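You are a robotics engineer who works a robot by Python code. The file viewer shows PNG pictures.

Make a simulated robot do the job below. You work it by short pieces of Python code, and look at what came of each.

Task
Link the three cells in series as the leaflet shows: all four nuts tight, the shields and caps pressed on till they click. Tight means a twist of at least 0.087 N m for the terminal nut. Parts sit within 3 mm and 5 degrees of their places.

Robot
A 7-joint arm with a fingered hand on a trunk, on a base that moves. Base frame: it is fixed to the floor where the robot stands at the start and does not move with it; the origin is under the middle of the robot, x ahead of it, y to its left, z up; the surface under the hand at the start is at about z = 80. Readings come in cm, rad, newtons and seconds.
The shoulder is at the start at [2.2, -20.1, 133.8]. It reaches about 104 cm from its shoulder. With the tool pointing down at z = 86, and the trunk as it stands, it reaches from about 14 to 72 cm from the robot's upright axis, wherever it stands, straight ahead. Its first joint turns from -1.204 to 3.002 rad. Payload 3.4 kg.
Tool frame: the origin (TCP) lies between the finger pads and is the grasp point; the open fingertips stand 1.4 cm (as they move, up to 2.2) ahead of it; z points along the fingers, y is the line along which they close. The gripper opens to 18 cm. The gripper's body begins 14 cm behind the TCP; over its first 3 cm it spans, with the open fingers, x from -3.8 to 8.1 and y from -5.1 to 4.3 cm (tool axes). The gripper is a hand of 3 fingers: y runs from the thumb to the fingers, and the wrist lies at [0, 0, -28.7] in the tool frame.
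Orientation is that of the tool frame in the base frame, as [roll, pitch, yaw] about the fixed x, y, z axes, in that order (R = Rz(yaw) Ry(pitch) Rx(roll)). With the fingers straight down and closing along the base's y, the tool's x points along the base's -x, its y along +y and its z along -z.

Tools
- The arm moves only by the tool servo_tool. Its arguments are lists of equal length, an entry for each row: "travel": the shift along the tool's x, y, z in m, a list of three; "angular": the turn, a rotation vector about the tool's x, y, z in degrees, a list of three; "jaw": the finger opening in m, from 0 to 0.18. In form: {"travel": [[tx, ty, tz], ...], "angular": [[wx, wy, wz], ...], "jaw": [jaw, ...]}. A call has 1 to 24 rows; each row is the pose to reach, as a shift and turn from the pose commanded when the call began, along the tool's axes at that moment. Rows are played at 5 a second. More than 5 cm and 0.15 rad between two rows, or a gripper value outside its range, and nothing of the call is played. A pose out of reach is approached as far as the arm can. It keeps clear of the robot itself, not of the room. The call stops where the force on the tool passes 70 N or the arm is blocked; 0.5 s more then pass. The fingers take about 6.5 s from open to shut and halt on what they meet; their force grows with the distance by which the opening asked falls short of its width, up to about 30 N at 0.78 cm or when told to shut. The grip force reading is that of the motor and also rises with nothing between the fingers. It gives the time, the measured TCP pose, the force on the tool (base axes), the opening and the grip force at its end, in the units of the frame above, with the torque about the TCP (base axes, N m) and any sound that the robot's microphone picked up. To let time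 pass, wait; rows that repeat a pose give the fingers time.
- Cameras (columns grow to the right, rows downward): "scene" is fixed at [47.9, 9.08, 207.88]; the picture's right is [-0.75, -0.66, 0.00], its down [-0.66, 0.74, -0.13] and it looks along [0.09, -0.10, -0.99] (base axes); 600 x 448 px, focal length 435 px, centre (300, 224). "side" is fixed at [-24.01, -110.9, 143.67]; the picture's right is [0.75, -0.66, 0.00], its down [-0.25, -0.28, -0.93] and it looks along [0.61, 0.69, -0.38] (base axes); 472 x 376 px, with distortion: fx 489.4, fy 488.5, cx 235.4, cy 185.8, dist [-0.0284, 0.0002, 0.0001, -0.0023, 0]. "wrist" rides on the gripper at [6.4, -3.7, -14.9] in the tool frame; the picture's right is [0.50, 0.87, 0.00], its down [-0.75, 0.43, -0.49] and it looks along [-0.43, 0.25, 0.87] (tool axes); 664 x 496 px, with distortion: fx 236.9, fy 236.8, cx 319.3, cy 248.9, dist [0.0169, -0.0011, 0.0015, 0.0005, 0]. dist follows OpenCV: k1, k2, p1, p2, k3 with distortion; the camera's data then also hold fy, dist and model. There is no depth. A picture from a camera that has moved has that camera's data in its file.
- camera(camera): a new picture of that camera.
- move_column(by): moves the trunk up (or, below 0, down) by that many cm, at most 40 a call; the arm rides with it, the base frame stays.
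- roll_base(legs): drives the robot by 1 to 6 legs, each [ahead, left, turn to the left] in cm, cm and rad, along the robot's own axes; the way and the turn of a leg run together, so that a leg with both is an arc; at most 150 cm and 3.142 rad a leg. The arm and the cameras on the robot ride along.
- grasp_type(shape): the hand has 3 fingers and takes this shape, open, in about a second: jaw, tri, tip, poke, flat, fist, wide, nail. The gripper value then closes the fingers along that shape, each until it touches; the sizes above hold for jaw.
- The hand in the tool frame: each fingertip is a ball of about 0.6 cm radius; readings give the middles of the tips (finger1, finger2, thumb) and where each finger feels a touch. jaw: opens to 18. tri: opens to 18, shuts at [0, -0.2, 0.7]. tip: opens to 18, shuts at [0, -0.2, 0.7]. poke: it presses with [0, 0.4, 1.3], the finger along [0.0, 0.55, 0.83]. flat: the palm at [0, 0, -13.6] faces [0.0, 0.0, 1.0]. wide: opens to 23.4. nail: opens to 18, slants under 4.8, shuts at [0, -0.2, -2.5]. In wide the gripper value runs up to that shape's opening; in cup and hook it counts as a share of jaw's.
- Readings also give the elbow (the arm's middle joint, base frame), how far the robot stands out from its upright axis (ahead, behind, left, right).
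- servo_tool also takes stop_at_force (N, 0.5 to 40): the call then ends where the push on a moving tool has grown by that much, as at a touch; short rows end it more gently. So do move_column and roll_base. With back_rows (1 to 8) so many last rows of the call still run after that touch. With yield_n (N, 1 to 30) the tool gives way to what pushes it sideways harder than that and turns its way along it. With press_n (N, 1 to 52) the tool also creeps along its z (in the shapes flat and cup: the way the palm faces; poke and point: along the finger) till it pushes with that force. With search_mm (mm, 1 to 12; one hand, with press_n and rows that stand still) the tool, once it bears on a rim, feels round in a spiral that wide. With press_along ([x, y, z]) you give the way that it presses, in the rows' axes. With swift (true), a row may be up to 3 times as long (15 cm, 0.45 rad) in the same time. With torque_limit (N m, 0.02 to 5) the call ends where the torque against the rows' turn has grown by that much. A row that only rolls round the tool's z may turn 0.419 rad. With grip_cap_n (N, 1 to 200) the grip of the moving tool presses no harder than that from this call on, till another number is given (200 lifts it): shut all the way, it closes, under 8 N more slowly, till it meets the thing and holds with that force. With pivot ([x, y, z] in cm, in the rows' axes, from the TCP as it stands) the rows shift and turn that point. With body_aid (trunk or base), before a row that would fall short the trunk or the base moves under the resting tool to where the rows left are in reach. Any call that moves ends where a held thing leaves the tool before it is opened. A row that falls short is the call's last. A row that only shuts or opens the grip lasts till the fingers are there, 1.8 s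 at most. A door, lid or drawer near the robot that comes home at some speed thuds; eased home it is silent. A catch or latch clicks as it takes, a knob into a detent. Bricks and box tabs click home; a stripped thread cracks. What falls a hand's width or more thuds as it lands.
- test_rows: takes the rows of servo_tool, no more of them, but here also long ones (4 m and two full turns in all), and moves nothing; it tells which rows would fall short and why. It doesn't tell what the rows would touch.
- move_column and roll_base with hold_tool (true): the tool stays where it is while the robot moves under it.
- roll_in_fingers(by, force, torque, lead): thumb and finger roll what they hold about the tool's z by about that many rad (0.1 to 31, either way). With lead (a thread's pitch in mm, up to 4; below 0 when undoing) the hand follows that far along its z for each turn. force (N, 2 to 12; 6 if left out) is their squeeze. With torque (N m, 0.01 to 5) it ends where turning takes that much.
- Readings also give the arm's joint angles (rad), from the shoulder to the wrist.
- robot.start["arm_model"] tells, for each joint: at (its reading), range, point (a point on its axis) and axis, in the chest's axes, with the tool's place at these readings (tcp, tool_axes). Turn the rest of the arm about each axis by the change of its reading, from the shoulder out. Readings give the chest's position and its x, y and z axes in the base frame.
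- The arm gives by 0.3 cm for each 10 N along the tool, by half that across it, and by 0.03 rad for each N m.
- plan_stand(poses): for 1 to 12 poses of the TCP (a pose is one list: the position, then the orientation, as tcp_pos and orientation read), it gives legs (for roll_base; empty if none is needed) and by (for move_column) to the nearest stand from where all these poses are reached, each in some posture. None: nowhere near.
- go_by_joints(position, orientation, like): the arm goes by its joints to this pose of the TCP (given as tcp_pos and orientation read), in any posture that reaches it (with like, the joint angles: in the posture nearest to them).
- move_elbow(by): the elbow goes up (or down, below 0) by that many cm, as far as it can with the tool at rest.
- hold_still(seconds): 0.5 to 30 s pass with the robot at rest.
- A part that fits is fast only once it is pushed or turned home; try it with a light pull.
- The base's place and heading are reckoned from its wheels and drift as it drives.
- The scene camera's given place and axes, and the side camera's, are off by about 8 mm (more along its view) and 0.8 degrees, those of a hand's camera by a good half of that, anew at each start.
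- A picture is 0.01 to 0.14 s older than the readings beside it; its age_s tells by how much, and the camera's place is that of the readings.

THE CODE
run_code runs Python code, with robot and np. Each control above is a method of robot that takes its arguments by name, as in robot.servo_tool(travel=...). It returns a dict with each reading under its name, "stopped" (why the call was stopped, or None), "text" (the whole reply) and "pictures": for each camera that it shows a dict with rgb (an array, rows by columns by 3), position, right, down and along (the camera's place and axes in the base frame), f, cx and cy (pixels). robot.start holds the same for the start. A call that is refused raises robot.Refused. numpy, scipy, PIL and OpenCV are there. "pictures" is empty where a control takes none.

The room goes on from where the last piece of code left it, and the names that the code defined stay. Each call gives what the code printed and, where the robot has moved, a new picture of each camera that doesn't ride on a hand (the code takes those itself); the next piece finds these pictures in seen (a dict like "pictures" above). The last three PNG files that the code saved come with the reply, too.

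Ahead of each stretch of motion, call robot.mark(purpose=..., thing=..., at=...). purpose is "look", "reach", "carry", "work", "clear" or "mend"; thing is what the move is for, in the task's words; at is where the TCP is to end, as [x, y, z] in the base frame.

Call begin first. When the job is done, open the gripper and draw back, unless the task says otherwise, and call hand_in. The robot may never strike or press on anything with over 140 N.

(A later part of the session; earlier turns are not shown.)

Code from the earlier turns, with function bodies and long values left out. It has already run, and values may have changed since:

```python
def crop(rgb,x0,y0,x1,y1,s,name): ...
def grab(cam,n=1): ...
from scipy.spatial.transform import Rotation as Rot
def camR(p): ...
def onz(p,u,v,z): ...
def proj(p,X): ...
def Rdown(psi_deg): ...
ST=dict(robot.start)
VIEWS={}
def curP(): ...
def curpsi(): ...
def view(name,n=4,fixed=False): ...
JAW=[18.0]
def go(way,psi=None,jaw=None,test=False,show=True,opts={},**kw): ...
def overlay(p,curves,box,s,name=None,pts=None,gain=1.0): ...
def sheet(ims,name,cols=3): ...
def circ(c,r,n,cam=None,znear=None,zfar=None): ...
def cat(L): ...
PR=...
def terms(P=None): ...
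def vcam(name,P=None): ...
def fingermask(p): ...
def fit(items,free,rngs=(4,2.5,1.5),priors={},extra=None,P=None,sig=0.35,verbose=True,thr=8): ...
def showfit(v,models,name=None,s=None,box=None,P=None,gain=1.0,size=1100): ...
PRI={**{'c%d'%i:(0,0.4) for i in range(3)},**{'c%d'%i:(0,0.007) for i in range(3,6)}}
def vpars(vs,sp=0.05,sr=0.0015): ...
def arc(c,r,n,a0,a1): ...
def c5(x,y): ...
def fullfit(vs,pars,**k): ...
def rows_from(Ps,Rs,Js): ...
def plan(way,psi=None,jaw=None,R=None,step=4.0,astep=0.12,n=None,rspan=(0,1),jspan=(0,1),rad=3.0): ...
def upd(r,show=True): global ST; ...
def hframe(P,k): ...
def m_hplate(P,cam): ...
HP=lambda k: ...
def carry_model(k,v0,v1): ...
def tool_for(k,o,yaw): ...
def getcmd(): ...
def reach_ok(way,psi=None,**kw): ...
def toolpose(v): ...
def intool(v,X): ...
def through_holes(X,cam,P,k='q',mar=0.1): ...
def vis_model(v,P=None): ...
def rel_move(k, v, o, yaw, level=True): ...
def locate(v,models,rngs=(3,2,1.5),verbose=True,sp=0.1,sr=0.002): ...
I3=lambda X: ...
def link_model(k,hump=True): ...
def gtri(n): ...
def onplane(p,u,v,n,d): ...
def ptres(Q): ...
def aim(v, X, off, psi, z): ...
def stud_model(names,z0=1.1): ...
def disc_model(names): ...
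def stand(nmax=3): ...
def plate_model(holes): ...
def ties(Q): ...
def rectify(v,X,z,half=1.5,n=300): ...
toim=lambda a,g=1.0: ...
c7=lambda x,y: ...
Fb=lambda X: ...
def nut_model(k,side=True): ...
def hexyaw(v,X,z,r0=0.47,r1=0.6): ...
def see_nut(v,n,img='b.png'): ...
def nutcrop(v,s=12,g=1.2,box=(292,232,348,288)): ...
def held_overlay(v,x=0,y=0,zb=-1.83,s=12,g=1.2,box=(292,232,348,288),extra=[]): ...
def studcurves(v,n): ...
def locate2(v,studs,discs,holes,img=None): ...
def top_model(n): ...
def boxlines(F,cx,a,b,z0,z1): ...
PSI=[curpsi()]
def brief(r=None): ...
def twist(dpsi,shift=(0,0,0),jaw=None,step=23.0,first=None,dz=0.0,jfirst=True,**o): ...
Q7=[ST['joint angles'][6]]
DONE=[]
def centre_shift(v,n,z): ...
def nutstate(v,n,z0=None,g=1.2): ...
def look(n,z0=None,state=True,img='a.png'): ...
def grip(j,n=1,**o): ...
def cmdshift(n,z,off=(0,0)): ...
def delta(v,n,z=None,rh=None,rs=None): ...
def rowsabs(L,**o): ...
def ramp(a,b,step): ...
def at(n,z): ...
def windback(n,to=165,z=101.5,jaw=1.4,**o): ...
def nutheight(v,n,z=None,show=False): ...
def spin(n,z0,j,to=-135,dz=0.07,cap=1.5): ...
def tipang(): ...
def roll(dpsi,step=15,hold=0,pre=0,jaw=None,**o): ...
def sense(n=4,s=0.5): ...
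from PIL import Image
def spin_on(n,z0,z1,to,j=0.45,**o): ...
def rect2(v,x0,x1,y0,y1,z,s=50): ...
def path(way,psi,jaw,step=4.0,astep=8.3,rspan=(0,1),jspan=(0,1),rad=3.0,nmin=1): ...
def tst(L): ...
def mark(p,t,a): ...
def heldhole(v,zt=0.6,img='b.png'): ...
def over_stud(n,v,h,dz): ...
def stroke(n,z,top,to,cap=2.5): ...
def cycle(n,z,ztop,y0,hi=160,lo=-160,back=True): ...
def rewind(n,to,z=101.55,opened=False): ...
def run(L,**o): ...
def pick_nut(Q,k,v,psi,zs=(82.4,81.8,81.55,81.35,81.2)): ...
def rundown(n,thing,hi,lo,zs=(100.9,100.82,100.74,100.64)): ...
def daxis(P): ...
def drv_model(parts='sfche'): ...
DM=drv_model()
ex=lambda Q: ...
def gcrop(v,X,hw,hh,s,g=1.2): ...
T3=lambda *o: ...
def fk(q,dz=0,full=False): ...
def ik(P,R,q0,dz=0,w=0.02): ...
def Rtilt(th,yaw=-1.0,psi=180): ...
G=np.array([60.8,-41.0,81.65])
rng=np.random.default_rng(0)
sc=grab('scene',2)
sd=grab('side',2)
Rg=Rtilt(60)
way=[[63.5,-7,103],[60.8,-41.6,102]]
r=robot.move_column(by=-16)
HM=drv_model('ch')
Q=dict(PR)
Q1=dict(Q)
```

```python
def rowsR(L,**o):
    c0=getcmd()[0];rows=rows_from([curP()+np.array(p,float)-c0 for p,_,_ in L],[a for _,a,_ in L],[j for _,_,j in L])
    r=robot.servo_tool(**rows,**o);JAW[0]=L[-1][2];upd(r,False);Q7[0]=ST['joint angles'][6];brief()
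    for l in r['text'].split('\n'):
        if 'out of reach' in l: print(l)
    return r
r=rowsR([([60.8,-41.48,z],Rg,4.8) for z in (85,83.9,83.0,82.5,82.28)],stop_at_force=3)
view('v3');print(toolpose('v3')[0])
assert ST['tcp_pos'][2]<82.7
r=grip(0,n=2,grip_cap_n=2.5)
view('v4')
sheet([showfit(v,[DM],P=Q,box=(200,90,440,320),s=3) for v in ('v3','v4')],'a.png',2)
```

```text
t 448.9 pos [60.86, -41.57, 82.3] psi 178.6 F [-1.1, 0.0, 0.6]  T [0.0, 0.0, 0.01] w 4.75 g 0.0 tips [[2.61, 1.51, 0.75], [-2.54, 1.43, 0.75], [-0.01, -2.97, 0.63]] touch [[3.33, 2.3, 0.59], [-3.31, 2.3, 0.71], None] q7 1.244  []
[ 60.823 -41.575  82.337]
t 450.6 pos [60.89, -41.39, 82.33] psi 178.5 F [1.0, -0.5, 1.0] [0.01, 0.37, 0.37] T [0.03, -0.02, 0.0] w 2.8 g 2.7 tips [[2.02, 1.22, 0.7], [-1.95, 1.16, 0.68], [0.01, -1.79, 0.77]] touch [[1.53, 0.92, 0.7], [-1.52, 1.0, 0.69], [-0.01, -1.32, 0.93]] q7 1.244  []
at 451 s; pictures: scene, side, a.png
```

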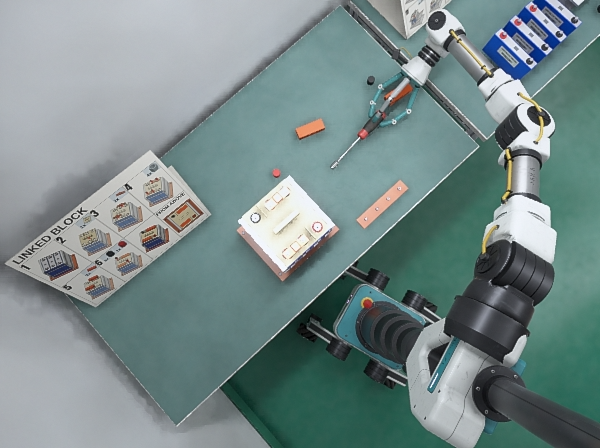

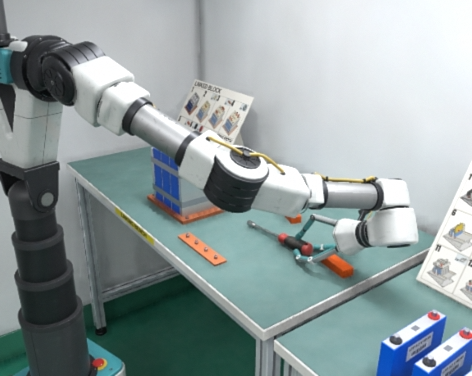

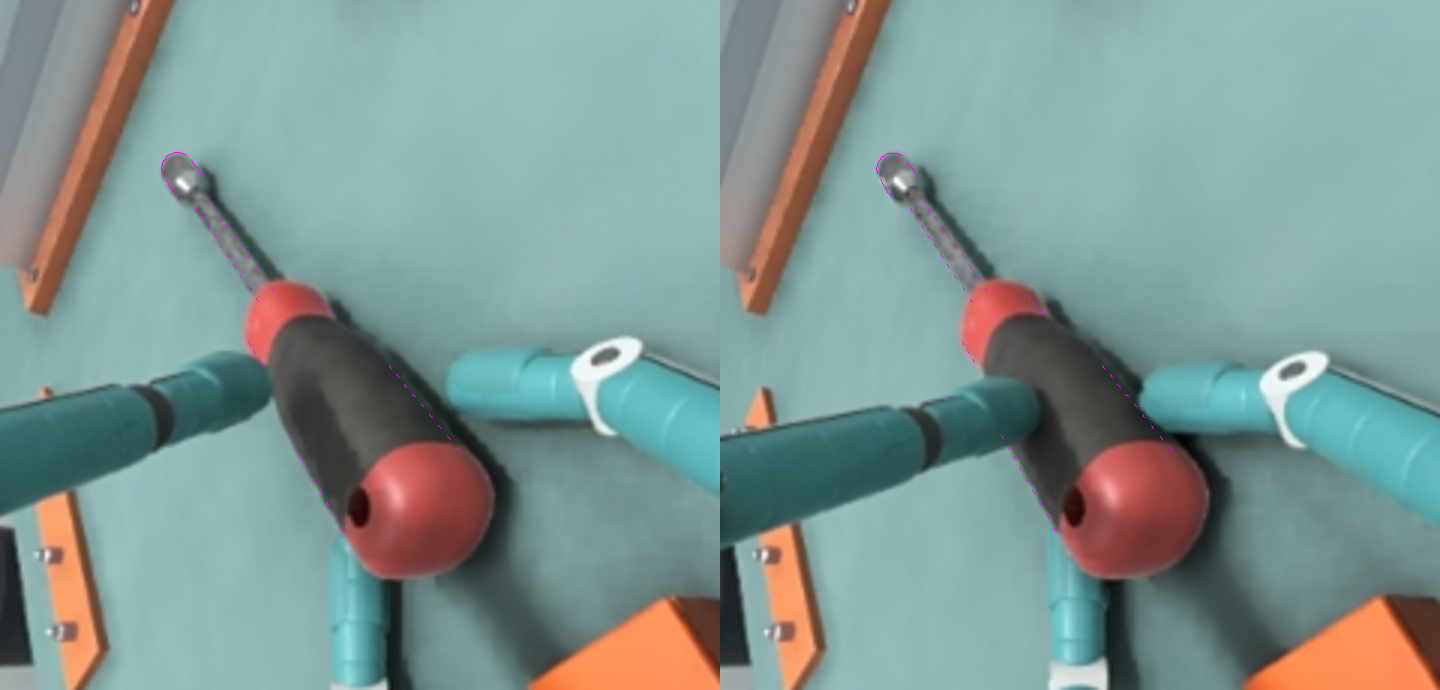

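```python
GRASP=getcmd()[0].copy()
mark('carry','nut driver',at('nl',119))
r=rowsR([(GRASP+[0,0,z],Rg,0) for z in (0.5,1.3,2.3,3.4,4.2)],grip_cap_n=3)
view('v5')
def drv_carry(v0,v1,Q):
    a,b=vcam(v0),vcam(v1);M=camR(b)@camR(a).T;Q=dict(Q)
    for k in 'DE': Q.update(zip([k+c for c in 'xyz'],M@(np.array([Q[k+c] for c in 'xyz'])-a['position'])+b['position']))
    return Q
Q5=drv_carry('v4','v5',Q)
sheet([showfit('v5',[DM],P=Q5,box=(200,90,440,320),s=4)],'a.png',1)
```

```text
t 452.2 pos [60.78, -41.37, 86.54] psi 178.6 F [-0.1, -0.1, -0.7]  T [-0.02, -0.03, 0.0] w 2.83 g 3.0 tips [[2.02, 1.22, 0.7], [-1.95, 1.16, 0.68], [0.05, -1.61, 0.79]] touch [[1.6, 0.96, 0.64], [-1.54, 1.12, 0.67], [0.01, -1.11, 0.75]] q7 1.309  []
at 452 s; pictures: scene, side, a.png
```

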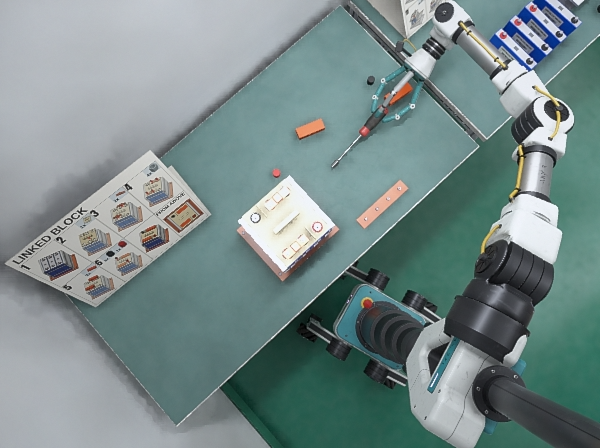

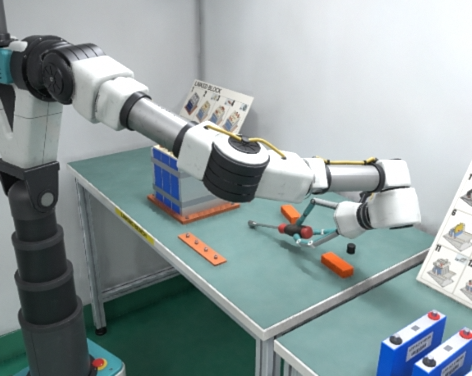

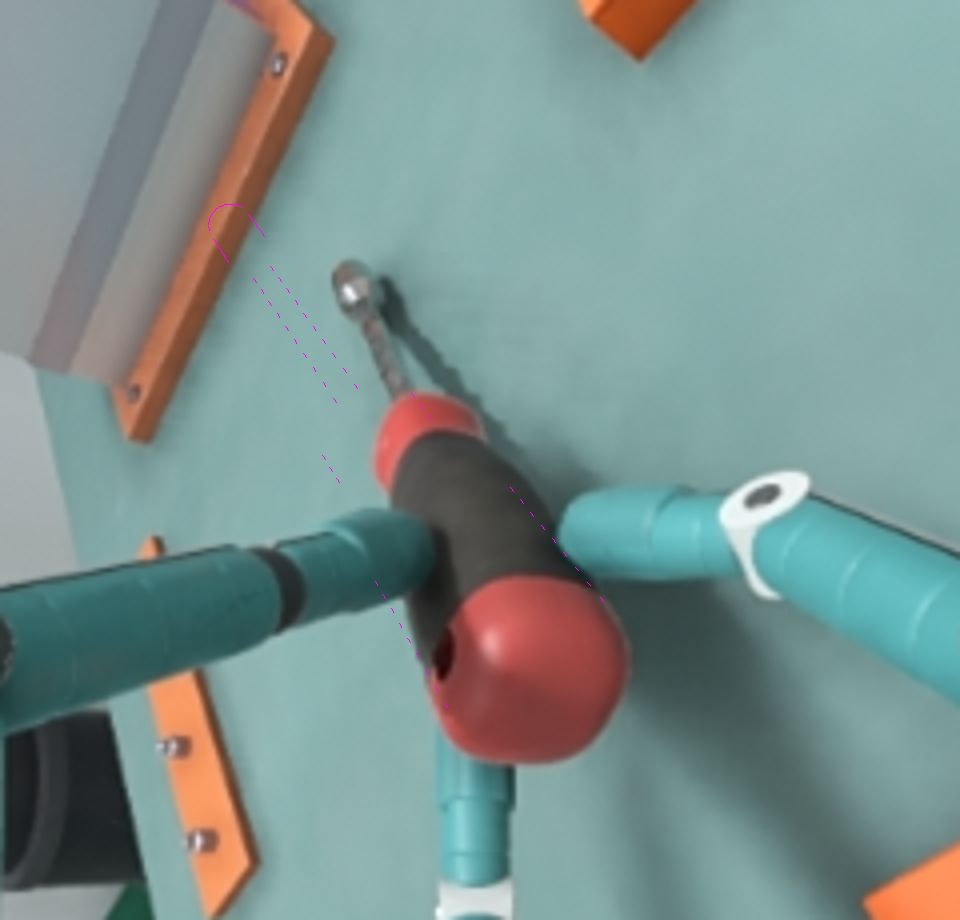

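```python
def arcpose(b,L=19.7):
    R=Rtilt(min(60,90-b));br=np.radians(b);C=np.array([61.12,-21.9+0.68*np.sin(br),80.05+0.68*np.cos(br)])
    return C+L*np.array([-0.016*np.cos(br),-np.cos(br),np.sin(br)])-R.apply([0,0.48,0.72]),R
print(arcpose(14.5)[0],getcmd()[0])
r=rowsR([(*arcpose(b),0) for b in (17,21,25.5,29.5)])
r=grip(0,n=1,grip_cap_n=6)
view('v6')
def drv_in_tool(v,Q,c=(0,0.4),tip=(0,0.4),L=19.7):
    o,Rt=toolpose(v);Q=dict(Q);G=o+Rt@[c[0],c[1],0.72];S=o+Rt@[tip[0],tip[1],0.72+L];d=(G-S)/np.linalg.norm(G-S)
    Q.update(zip(['Dx','Dy','Dz','Ex','Ey','Ez'],np.r_[S,S+20*d]));return Q
Q6=drv_in_tool('v6',Q)
sheet([showfit('v6',[DM],P=Q6,box=(240,140,400,310),s=6)],'a.png',1)
```

```text
[ 60.808 -41.186  86.417] [ 60.751 -41.497  86.517]
t 454.5 pos [60.96, -39.2, 91.01] psi 178.6 F [0.3, 0.5, -1.6]  T [0.01, -0.01, -0.02] w 2.8 g 4.0 tips [[1.99, 1.01, 0.69], [-1.95, 1.16, 0.68], [-0.02, -1.61, 0.62]] touch [[1.6, 0.98, 0.71], [-1.61, 1.03, 0.65], [-0.05, -1.18, 0.56]] q7 1.37  []
t 455.2 pos [60.95, -39.21, 90.99] psi 178.5 F [-0.1, 0.0, -1.2] [-0.07, 0.29, -0.58] T [-0.02, 0.02, 0.01] w 2.68 g 5.9 tips [[2.0, 1.16, 0.67], [-1.95, 1.16, 0.68], [0.03, -1.51, 0.62]] touch [[1.65, 0.88, 0.7], [-1.59, 1.05, 0.73], [0.02, -1.05, 0.59]] q7 1.37  []
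at 455 s; pictures: scene, side, a.png
```

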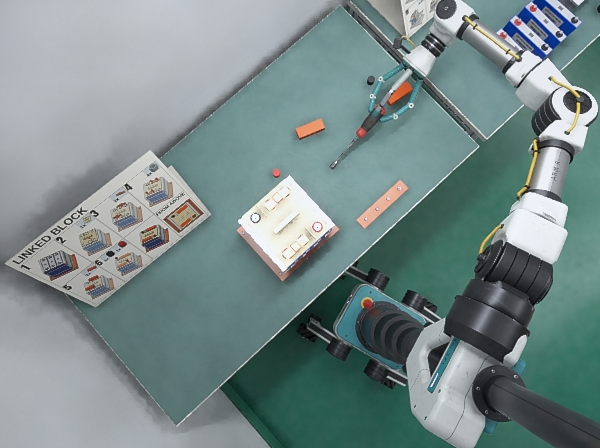

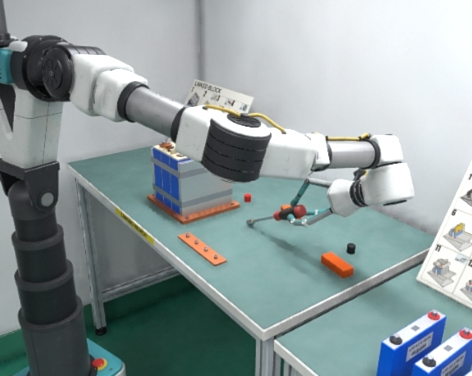

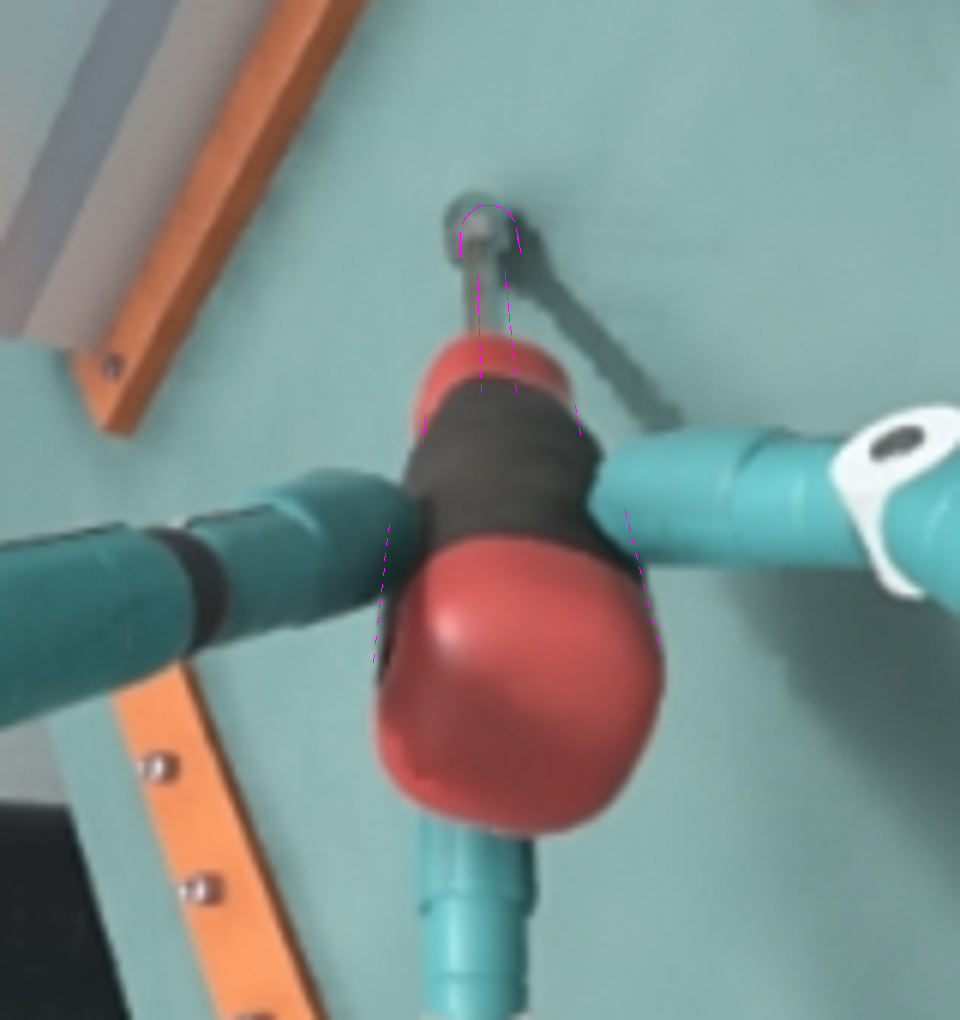

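```python
def tstR(L):
    c0=getcmd()[0];t=robot.test_rows(**rows_from([curP()+np.array(p,float)-c0 for p,_,_ in L],[a for _,a,_ in L],[j for _,_,j in L]))['text'];print(len(L),t[:400]);return t.startswith('every row')
B=[33,39,46,53,60,67,74,81,87,90];L=[]
for i,b in enumerate(B):
    P,R=arcpose(b,19.7+1.5*(i+1)/len(B));L.append((P,R*Rot.from_euler('z',-2.5*(i+1),degrees=True),0))
assert tstR(L)
r=rowsR(L);print(r['text'])
PSI[0]=curpsi();print(PSI)
view('v7');Q7_=drv_in_tool('v7',Q)
sheet([showfit('v7',[DM],P=Q7_,box=(240,140,400,310),s=6)],'a.png',1)
```

```text
10 every row is in reach
fingertips at the last pose, as now bent (base frame): [[63.4, -21.0, 101.3], [59.8, -22.6, 101.3], [60.6, -19.4, 101.4]]
t 458.7 pos [61.19, -20.65, 102.11] psi -156.1 F [-0.8, -0.4, -0.6]  T [0.01, 0.04, 0.01] w 2.65 g 6.0 tips [[2.0, 1.16, 0.67], [-1.85, 1.24, 0.86], [-0.02, -1.46, 0.56]] touch [[1.48, 1.03, 0.69], [-1.51, 1.17, 0.68], [-0.04, -1.01, 0.56]] q7 2.302  []
time: 458.7
tcp_pos: [61.19, -20.65, 102.11]
orientation: [-3.135, -0.005, 0.417]
ft_force: [-0.8, -0.4, -0.6]
torque: [0.01, 0.04, 0.01]
gripper_width: 2.65
grasp_force: 6.0
shape: tip
fingertips: [[2.0, 1.16, 0.67], [-1.85, 1.24, 0.86], [-0.02, -1.46, 0.56]]
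touch: [[1.48, 1.03, 0.69], [-1.51, 1.17, 0.68], [-0.04, -1.01, 0.56]]
joint angles: [-0.747, 1.951, 0.782, 2.267, 1.761, -1.375, 2.302]
elbow: [37.63, -48.16, 137.34]
joints allow a turn about the tool's z of: [0.698, -5.236]
trunk travel left (down, up): [-37.6, 16.7]
robot x, y, heading: [10.51, 2.51, 0.202]
stands out: [52.2, 27.1, 27.0, 63.8]
chest position: [12.06, 1.93, 126.93]
chest axes: [[0.9794, 0.2004, -0.0258], [-0.2004, 0.9797, 0.0053], [0.0263, 0.0, 0.9997]]
[np.float64(-156.1057712674197)]
at 459 s; pictures: scene, side, a.png
```

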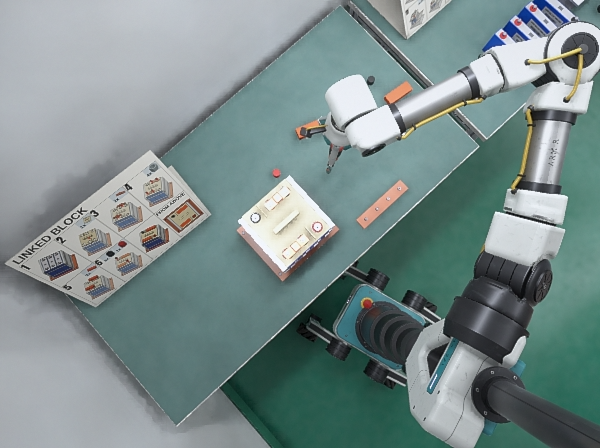

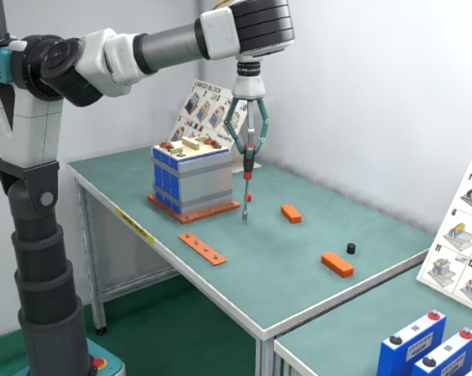

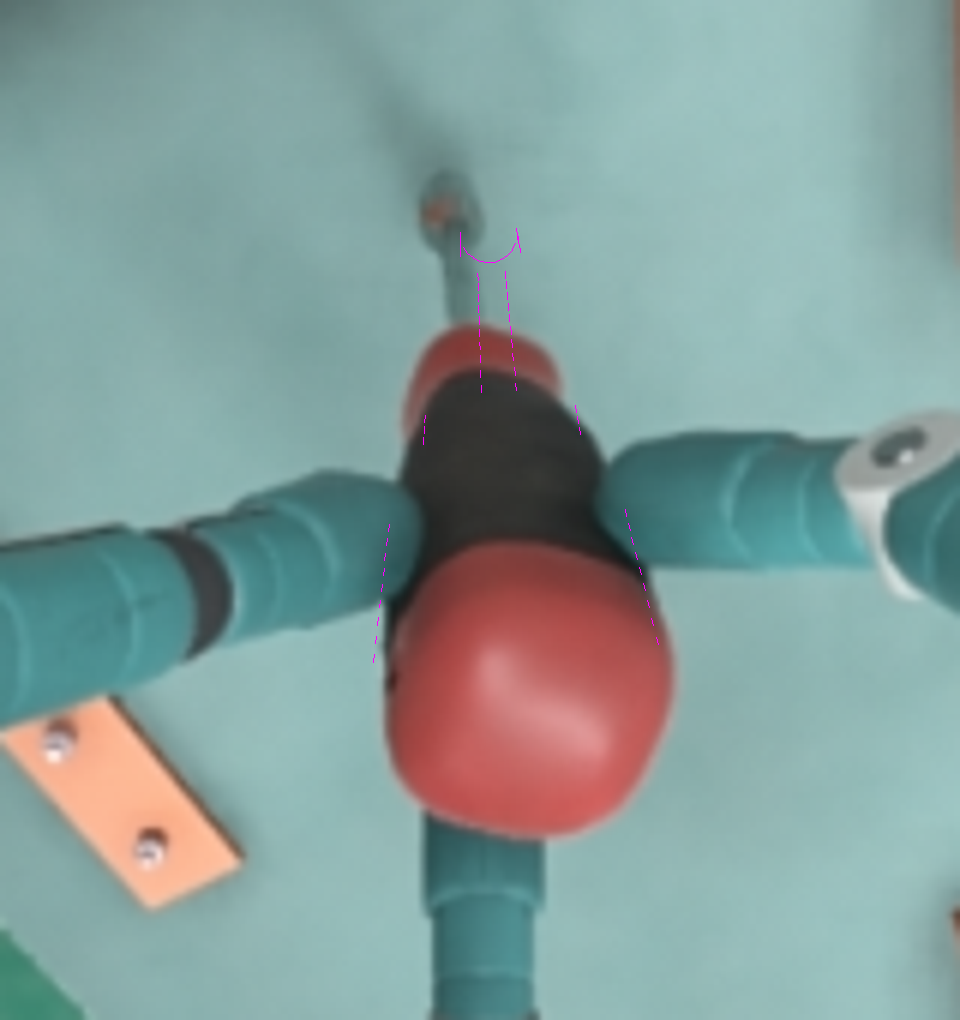

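```python
r=robot.move_column(by=16.4);upd(r,False);brief();print(ST['joint angles'],ST['trunk travel left (down, up)'])
assert not r['stopped'] and all(ST['touch'])
Q7[0]=ST['joint angles'][6];PSI[0]=curpsi()
tg=np.array(at('nl',0))-Rdown(30).apply([-0.1,-0.8,0])
L=path([[60.5,-18,123.3],tg+[0,0,123.3],tg+[0,0,121.9]],30,0,rspan=(0.0,0.96),step=3,rad=1.5)
assert tst(L)
r=run(L);print(ST['joint angles'],ST['elbow'])
view('v8',fixed=True)
Q8=drv_in_tool('v8',Q,(0,0.55),(-0.1,-0.8))
sheet([showfit('v8',[DM,plate_model([]),stud_model(['nr','fl'])],P=Q8,box=(220,110,420,290),s=6)],'a.png',1)
crop(VIEWS['v8']['side']['rgb'],130,50,220,170,8,'b.png')
```

```text
t 461.3 pos [61.15, -20.84, 118.32] psi -156.1 F [0.4, -0.1, 0.5]  T [0.01, -0.02, -0.02] w 2.69 g 6.2 tips [[2.0, 1.16, 0.67], [-2.05, 1.09, 0.67], [0.04, -1.47, 0.58]] touch [[1.45, 0.9, 0.71], [-1.62, 1.03, 0.66], [0.02, -0.94, 0.72]] q7 2.225  []
[-0.503, 2.211, 0.384, 2.241, 1.906, -1.082, 2.225] [-54.0, 0.3]
24 every row is in reach
fingertips at the last pose, as now bent (base frame): [[50.2, 7.1, 121.2], [53.6, 9.1, 121.2], [53.1, 5.8, 121.3]]
t 466.6 pos [52.43, 6.96, 122.13] psi 29.9 F [0.0, 0.0, -0.6]  T [0.01, 0.01, 0.02] w 2.7 g 5.8 tips [[2.0, 1.16, 0.67], [-2.05, 1.09, 0.67], [0.04, -1.47, 0.58]] touch [[1.47, 0.86, 0.67], [-1.62, 1.04, 0.66], [0.03, -0.95, 0.73]] q7 -0.284  []
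[-1.093, 2.567, 1.312, 2.271, 1.883, -1.332, -0.284] [50.67, -28.66, 158.47]
at 467 s; pictures: scene, side, a.png, b.png
```

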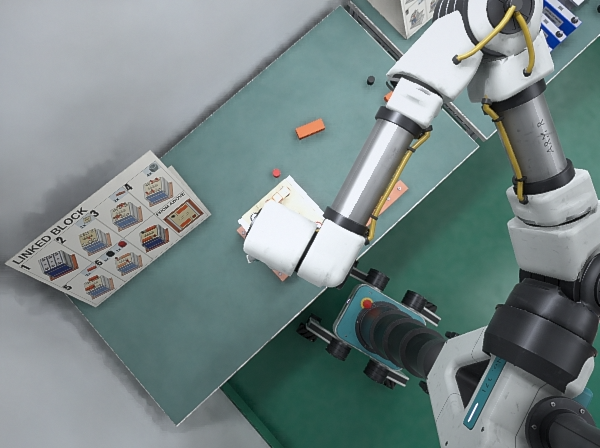

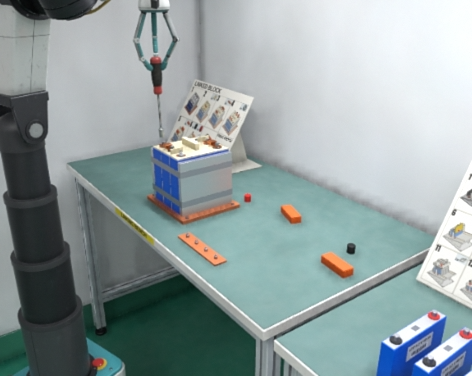

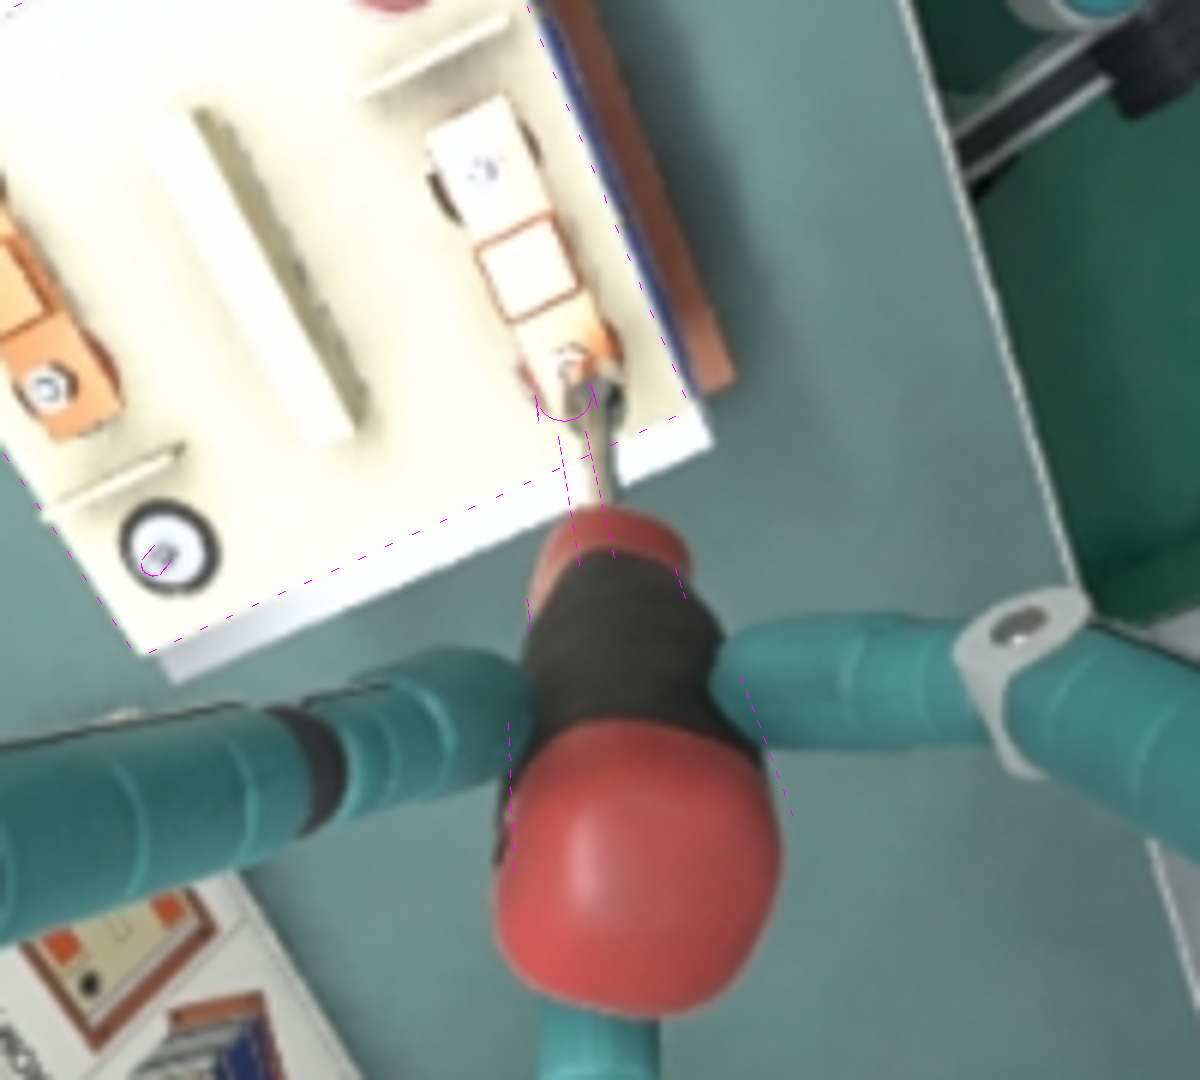

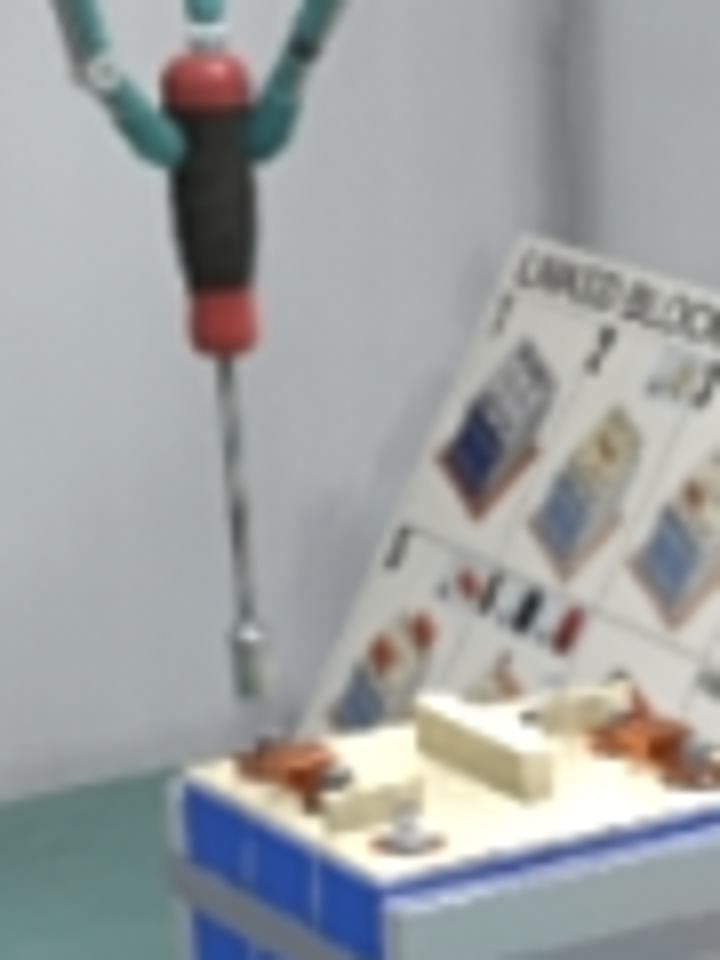

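```python
PR.update(Sx=0.3,Sy=-0.15,SL=19.7,Sr=0.72,Cx=0.0,Cy=0.5)
def sock_model(v):
    o,Rt=toolpose(v)
    def m(P,cam):
        S=o+Rt@[P['Sx'],P['Sy'],0.72+P['SL']];d=o+Rt@[P['Cx'],P['Cy'],0.72]-S;d/=np.linalg.norm(d)
        w=cam-S;w=w-d*(w@d);w/=np.linalg.norm(w);n=np.cross(d,w);X=[];T=[]
        for a in np.radians(np.linspace(-75,75,9)): X.append(S+P['Sr']*(np.cos(a)*w+np.sin(a)*n));T.append(-np.sin(a)*w+np.cos(a)*n)
        for s_ in(0.5,1.3,2.1):
            for sg in(1,-1): X.append(S+d*s_+P['Sr']*(0.1*w+sg*0.995*n));T.append(d)
        for a in np.radians([-135,-120,-105,105,120,135]): X.append(S+2.3*d+P['Sr']*(np.cos(a)*w+np.sin(a)*n));T.append(-np.sin(a)*w+np.cos(a)*n)
        for s_ in(8,9,10,11):
            for sg in(1,-1): X.append(S+d*s_+0.31*sg*n);T.append(d)
        return np.array(X),np.array(T)
    m.__name__='sock';return m
def ring_model(ns):
    def m(P,cam): return cat([circ([*terms(P)[n][:2],98.33],1.32,16) for n in ns])
    m.__name__='ring';return m
def rough_loc(v):
    Q=dict(PR);fr=vpars([v],0.15,0.002);pri=dict(PRI)
    fit([(v,m) for m in [plate_model([]),disc_model(['nr','fl'])]],fr,rngs=(3,2,1.3),priors=pri,P=Q,verbose=False)
    for k in fr: PR[k]=Q[k]
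def nut_ring(n,z=99.72,r=0.55):
    def m(P,cam): return circ([*terms()[n][:2],z],r,12)
    m.__name__='nr';return m
def see_sock(v,n,img='a.png',rngs=(2.2,1.5,1.1)):
    Q=dict(PR);m=sock_model(v);p=VIEWS[v];fm=fingermask(p).copy();p['fm']=np.zeros_like(fm)
    try: fit([(v,m)],['Sx','Sy','Sr'],P=Q,rngs=rngs,priors=dict(Sr=(0.72,0.015)))
    finally: p['fm']=fm
    PR['Sx'],PR['Sy']=Q['Sx'],Q['Sy'];o,Rt=toolpose(v);S=o+Rt@[Q['Sx'],Q['Sy'],0.72+Q['SL']]
    print('tool',o.round(2),'socket',S.round(2),'stud - socket',(terms()[n][:2]-S[:2]).round(3))
    u=proj(vcam(v),S)[0]
    ims=[overlay(p,[],(u[0]-17,u[1]-15,u[0]+17,u[1]+19),14),showfit(v,[m,nut_ring(n)],P=Q,box=(u[0]-17,u[1]-15,u[0]+17,u[1]+19),s=14)]
    if 'side' in p:
        w=proj(p['side'],[*terms()[n][:2],100.5])[0];ims.append(overlay(p['side'],[],(w[0]-17,w[1]-20,w[0]+17,w[1]+14),14))
    sheet(ims,img,3);return S
rough_loc('v8');S=see_sock('v8','nl')
showfit('v8',[plate_model([]),disc_model(['nr','fl'])]+[nut_ring(n) for n in DONE],'b.png',box=(200,90,350,240),s=7)
sd=VIEWS['v8']['side']
for nm_,X in (('stud nl',[*terms()['nl'][:2],99.97]),('stud nr',[*terms()['nr'][:2],99.97]),('socket',S),('tips',toolpose('v8')[0]-[0,0,0.7])): print(nm_,(proj(sd,X)[0]+0.5-[130,50])*8)
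```

```text
Sx=0.428(0.023) Sy=-0.338(0.022) Sr=0.713(0.010)
[('v8', 'sock', 25, 0.23)]
tool [ 52.48   7.08 121.99] socket [ 52.36   6.65 101.57] stud - socket [ 0.495 -0.158]
stud nl [292.187 762.403]
stud nr [428.343 831.878]
socket [276.213 722.706]
tips [241.437 180.48 ]
at 467 s; pictures: a.png, b.png
```

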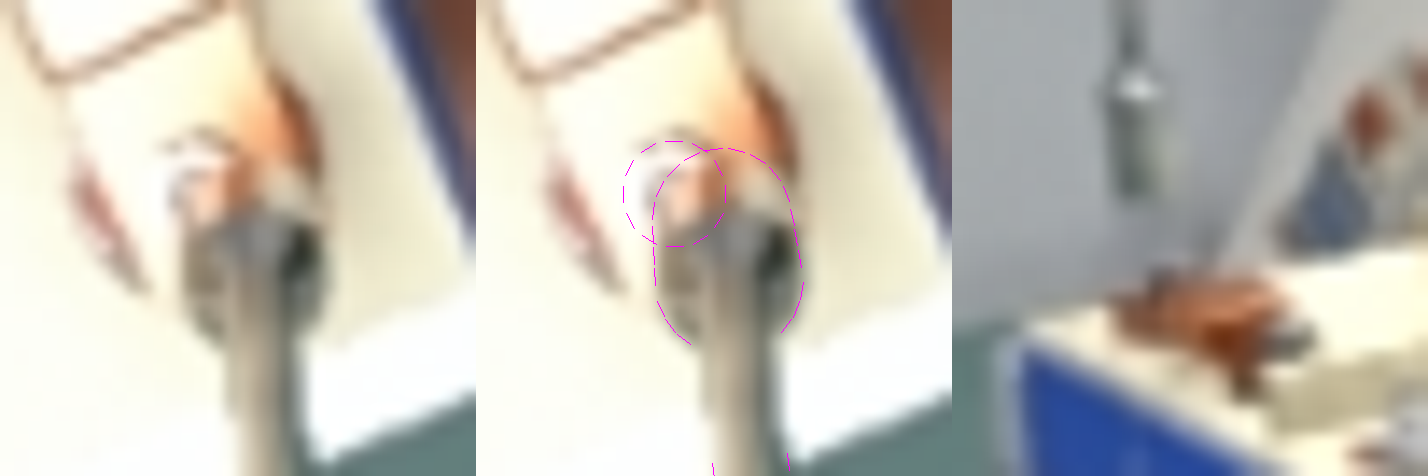

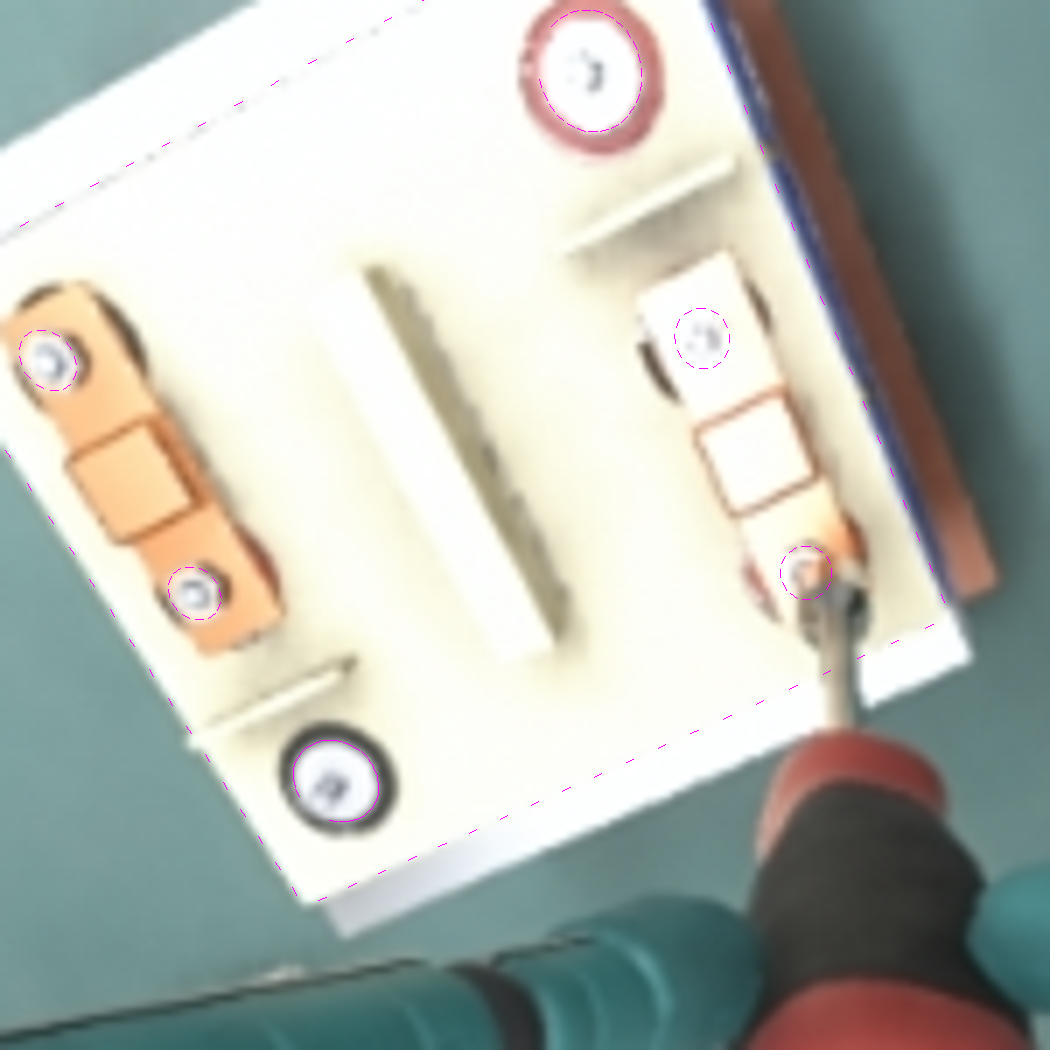

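```python
def to_stud(n,S,z,k=1.0,rows=3):
    c=getcmd()[0];d=np.r_[k*(terms()[n][:2]-S[:2]),z-S[2]];R=getcmd()[1]
    return rowsR([(c+d*[min(1,f*1.4),min(1,f*1.4),f],R,0) for f in (np.arange(rows)+1)/rows],stop_at_force=3)
r=to_stud('nl',S,100.3)
view('v9',fixed=True);rough_loc('v9');S=see_sock('v9','nl');print(ST['joint angles'])
```

```text
t 467.9 pos [52.99, 6.97, 120.69] psi 29.9 F [-0.3, 0.2, -0.8]  T [0.02, 0.0, -0.01] w 2.7 g 6.1 tips [[2.0, 1.16, 0.67], [-2.05, 1.09, 0.67], [0.04, -1.47, 0.58]] touch [[1.51, 0.92, 0.67], [-1.62, 1.07, 0.61], [-0.01, -0.94, 0.69]] q7 -0.288  []
Sx=0.401(0.021) Sy=-0.404(0.020) Sr=0.722(0.010)
[('v9', 'sock', 26, 0.21)]
tool [ 52.99   7.02 120.66] socket [ 52.91   6.56 100.24] stud - socket [-0.054 -0.062]
[-1.11, 2.566, 1.285, 2.269, 1.85, -1.312, -0.288]
at 468 s; pictures: scene, side, a.png
```

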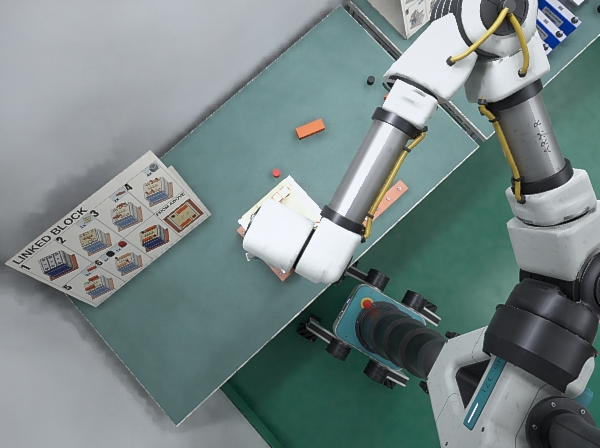

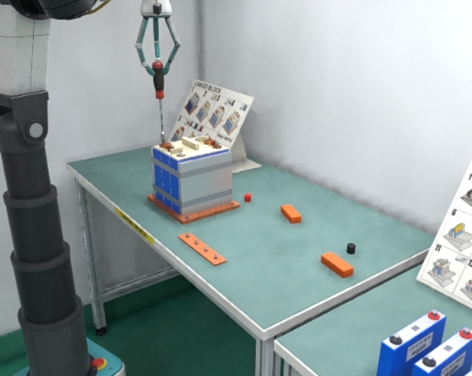

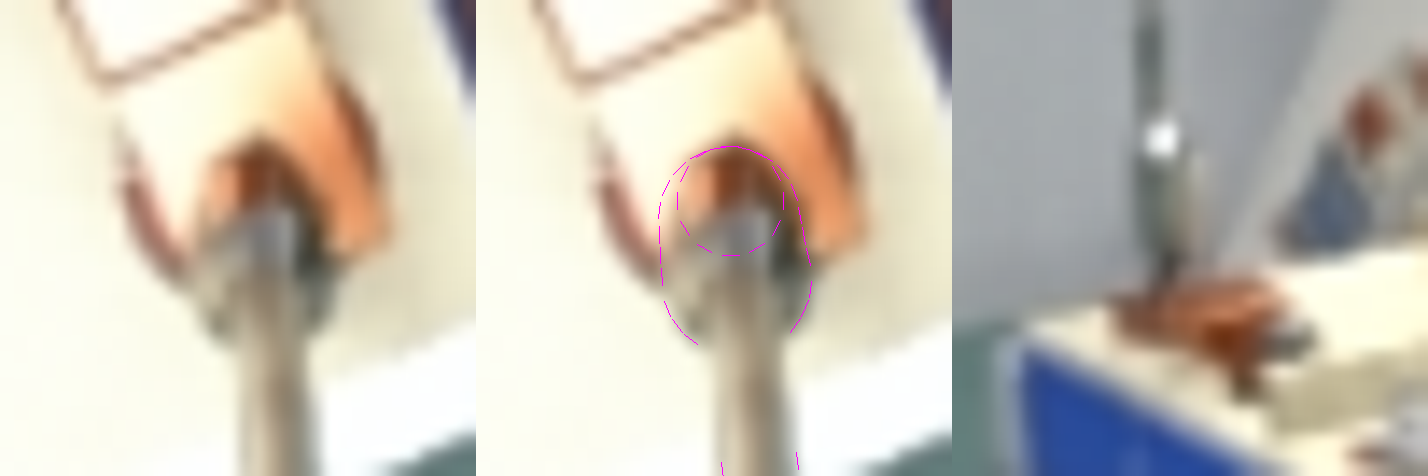

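```python
mark('work','first nut',at('nl',119.4))
def lower_on(n,S,k=0.8,zend=98.85):
    c=getcmd()[0];R=getcmd()[1];d=np.r_[k*(terms()[n][:2]-S[:2]),0]
    return rowsR([(c+d+[0,0,z-S[2]],R,0) for z in ramp(S[2],zend,0.24)],stop_at_force=2.5)
r=lower_on('nl',S)
view('v10',fixed=True);rough_loc('v10');S=see_sock('v10','nl');print(ST['joint angles'],getcmd()[0])
```

```text
t 469.1 pos [52.89, 6.9, 120.4] psi 29.9 F [0.0, 1.1, -0.9]  T [-0.03, 0.02, -0.01] w 2.72 g 6.0 tips [[2.0, 1.16, 0.67], [-1.9, 1.03, 0.69], [0.04, -1.47, 0.58]] touch [[1.51, 0.89, 0.69], [-1.62, 0.97, 0.66], [0.06, -1.02, 0.71]] q7 -0.286 stopped in row 4: the force on the tool changed by as much as was asked; the commanded pose now lies on the row's line, as far along as the tool got []
Sx=0.360(0.022) Sy=-0.294(0.018) Sr=0.708(0.010)
[('v10', 'sock', 26, 0.19)]
tool [ 52.9    6.94 120.31] socket [52.8   6.61 99.89] stud - socket [ 0.051 -0.113]
[-1.11, 2.566, 1.276, 2.272, 1.845, -1.306, -0.286] [ 52.894   6.915 120.28 ]
at 469 s; pictures: scene, side, a.png
```

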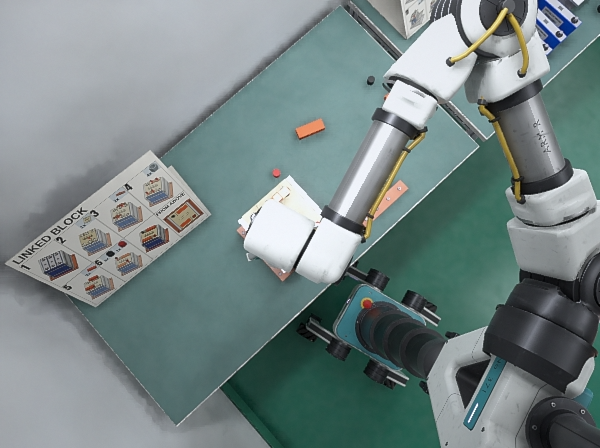

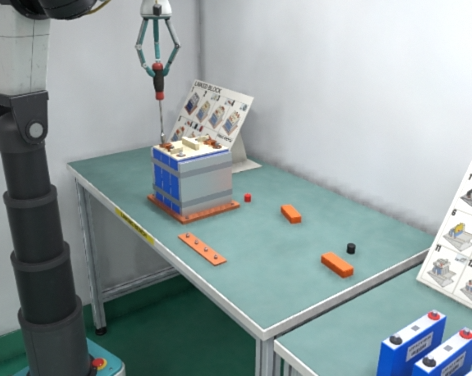

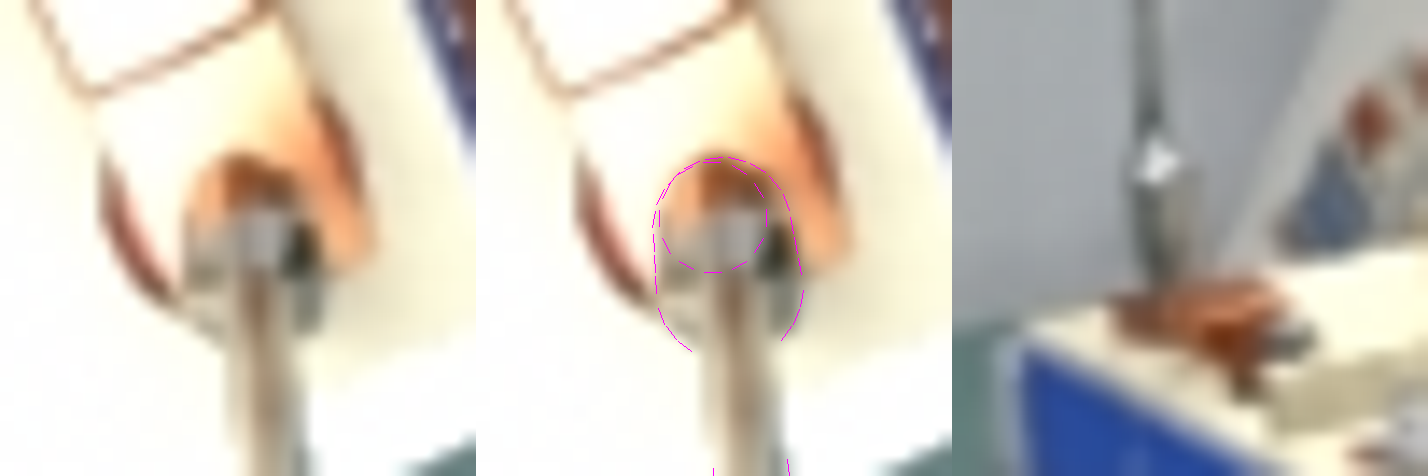

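```python
def turn_drv(dpsi,step=5,shift=(0,0),pre=0,hold=0,piv=None,**o):
    c,R=getcmd();pv=c+R.apply([PR['Sx'],PR['Sy'],0.72+PR['SL']] if piv is None else piv);sh=np.r_[shift,0]
    A=[0.0]*pre+ramp(0,dpsi,step)+[dpsi]*hold;L=[]
    for a in A:
        Z=Rot.from_euler('z',a,degrees=True);L.append((pv+sh+Z.apply(c-pv),Z*R,0))
    p0=PSI[0];q0=Q7[0];r=rowsR(L,**o);g=p0+dpsi if not r['stopped'] else p0-np.degrees(ST['joint angles'][6]-q0)
    PSI[0]=curpsi()+360*round((g-curpsi())/360);return r
NS=[10]
def chk(n,img='a.png'):
    NS[0]+=1;v='v%d'%NS[0];view(v,fixed=True);rough_loc(v);return see_sock(v,n,img)
PR['SL']=19.82
r=turn_drv(-45,step=4.5,shift=(0.04,-0.08),pre=1,press_n=2,torque_limit=0.06)
S=chk('nl');print(getcmd()[0])
```

```text
t 471.9 pos [53.15, 6.56, 120.32] psi -14.8 F [0.5, -0.2, 2.2]  T [0.04, -0.04, -0.02] w 2.72 g 6.3 tips [[2.0, 1.16, 0.67], [-1.9, 1.03, 0.69], [0.04, -1.47, 0.58]] touch [[1.51, 0.94, 0.68], [-1.69, 1.0, 0.67], [-0.01, -1.0, 0.7]] q7 0.456  []
Sx=0.191(0.021) Sy=-0.237(0.022) Sr=0.723(0.010)
[('v11', 'sock', 22, 0.23)]
tool [ 53.22   6.66 120.35] socket [52.96  6.6  99.81] stud - socket [-0.106 -0.106]
[ 53.216   6.59  120.28 ]
at 472 s; pictures: scene, side, a.png
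```

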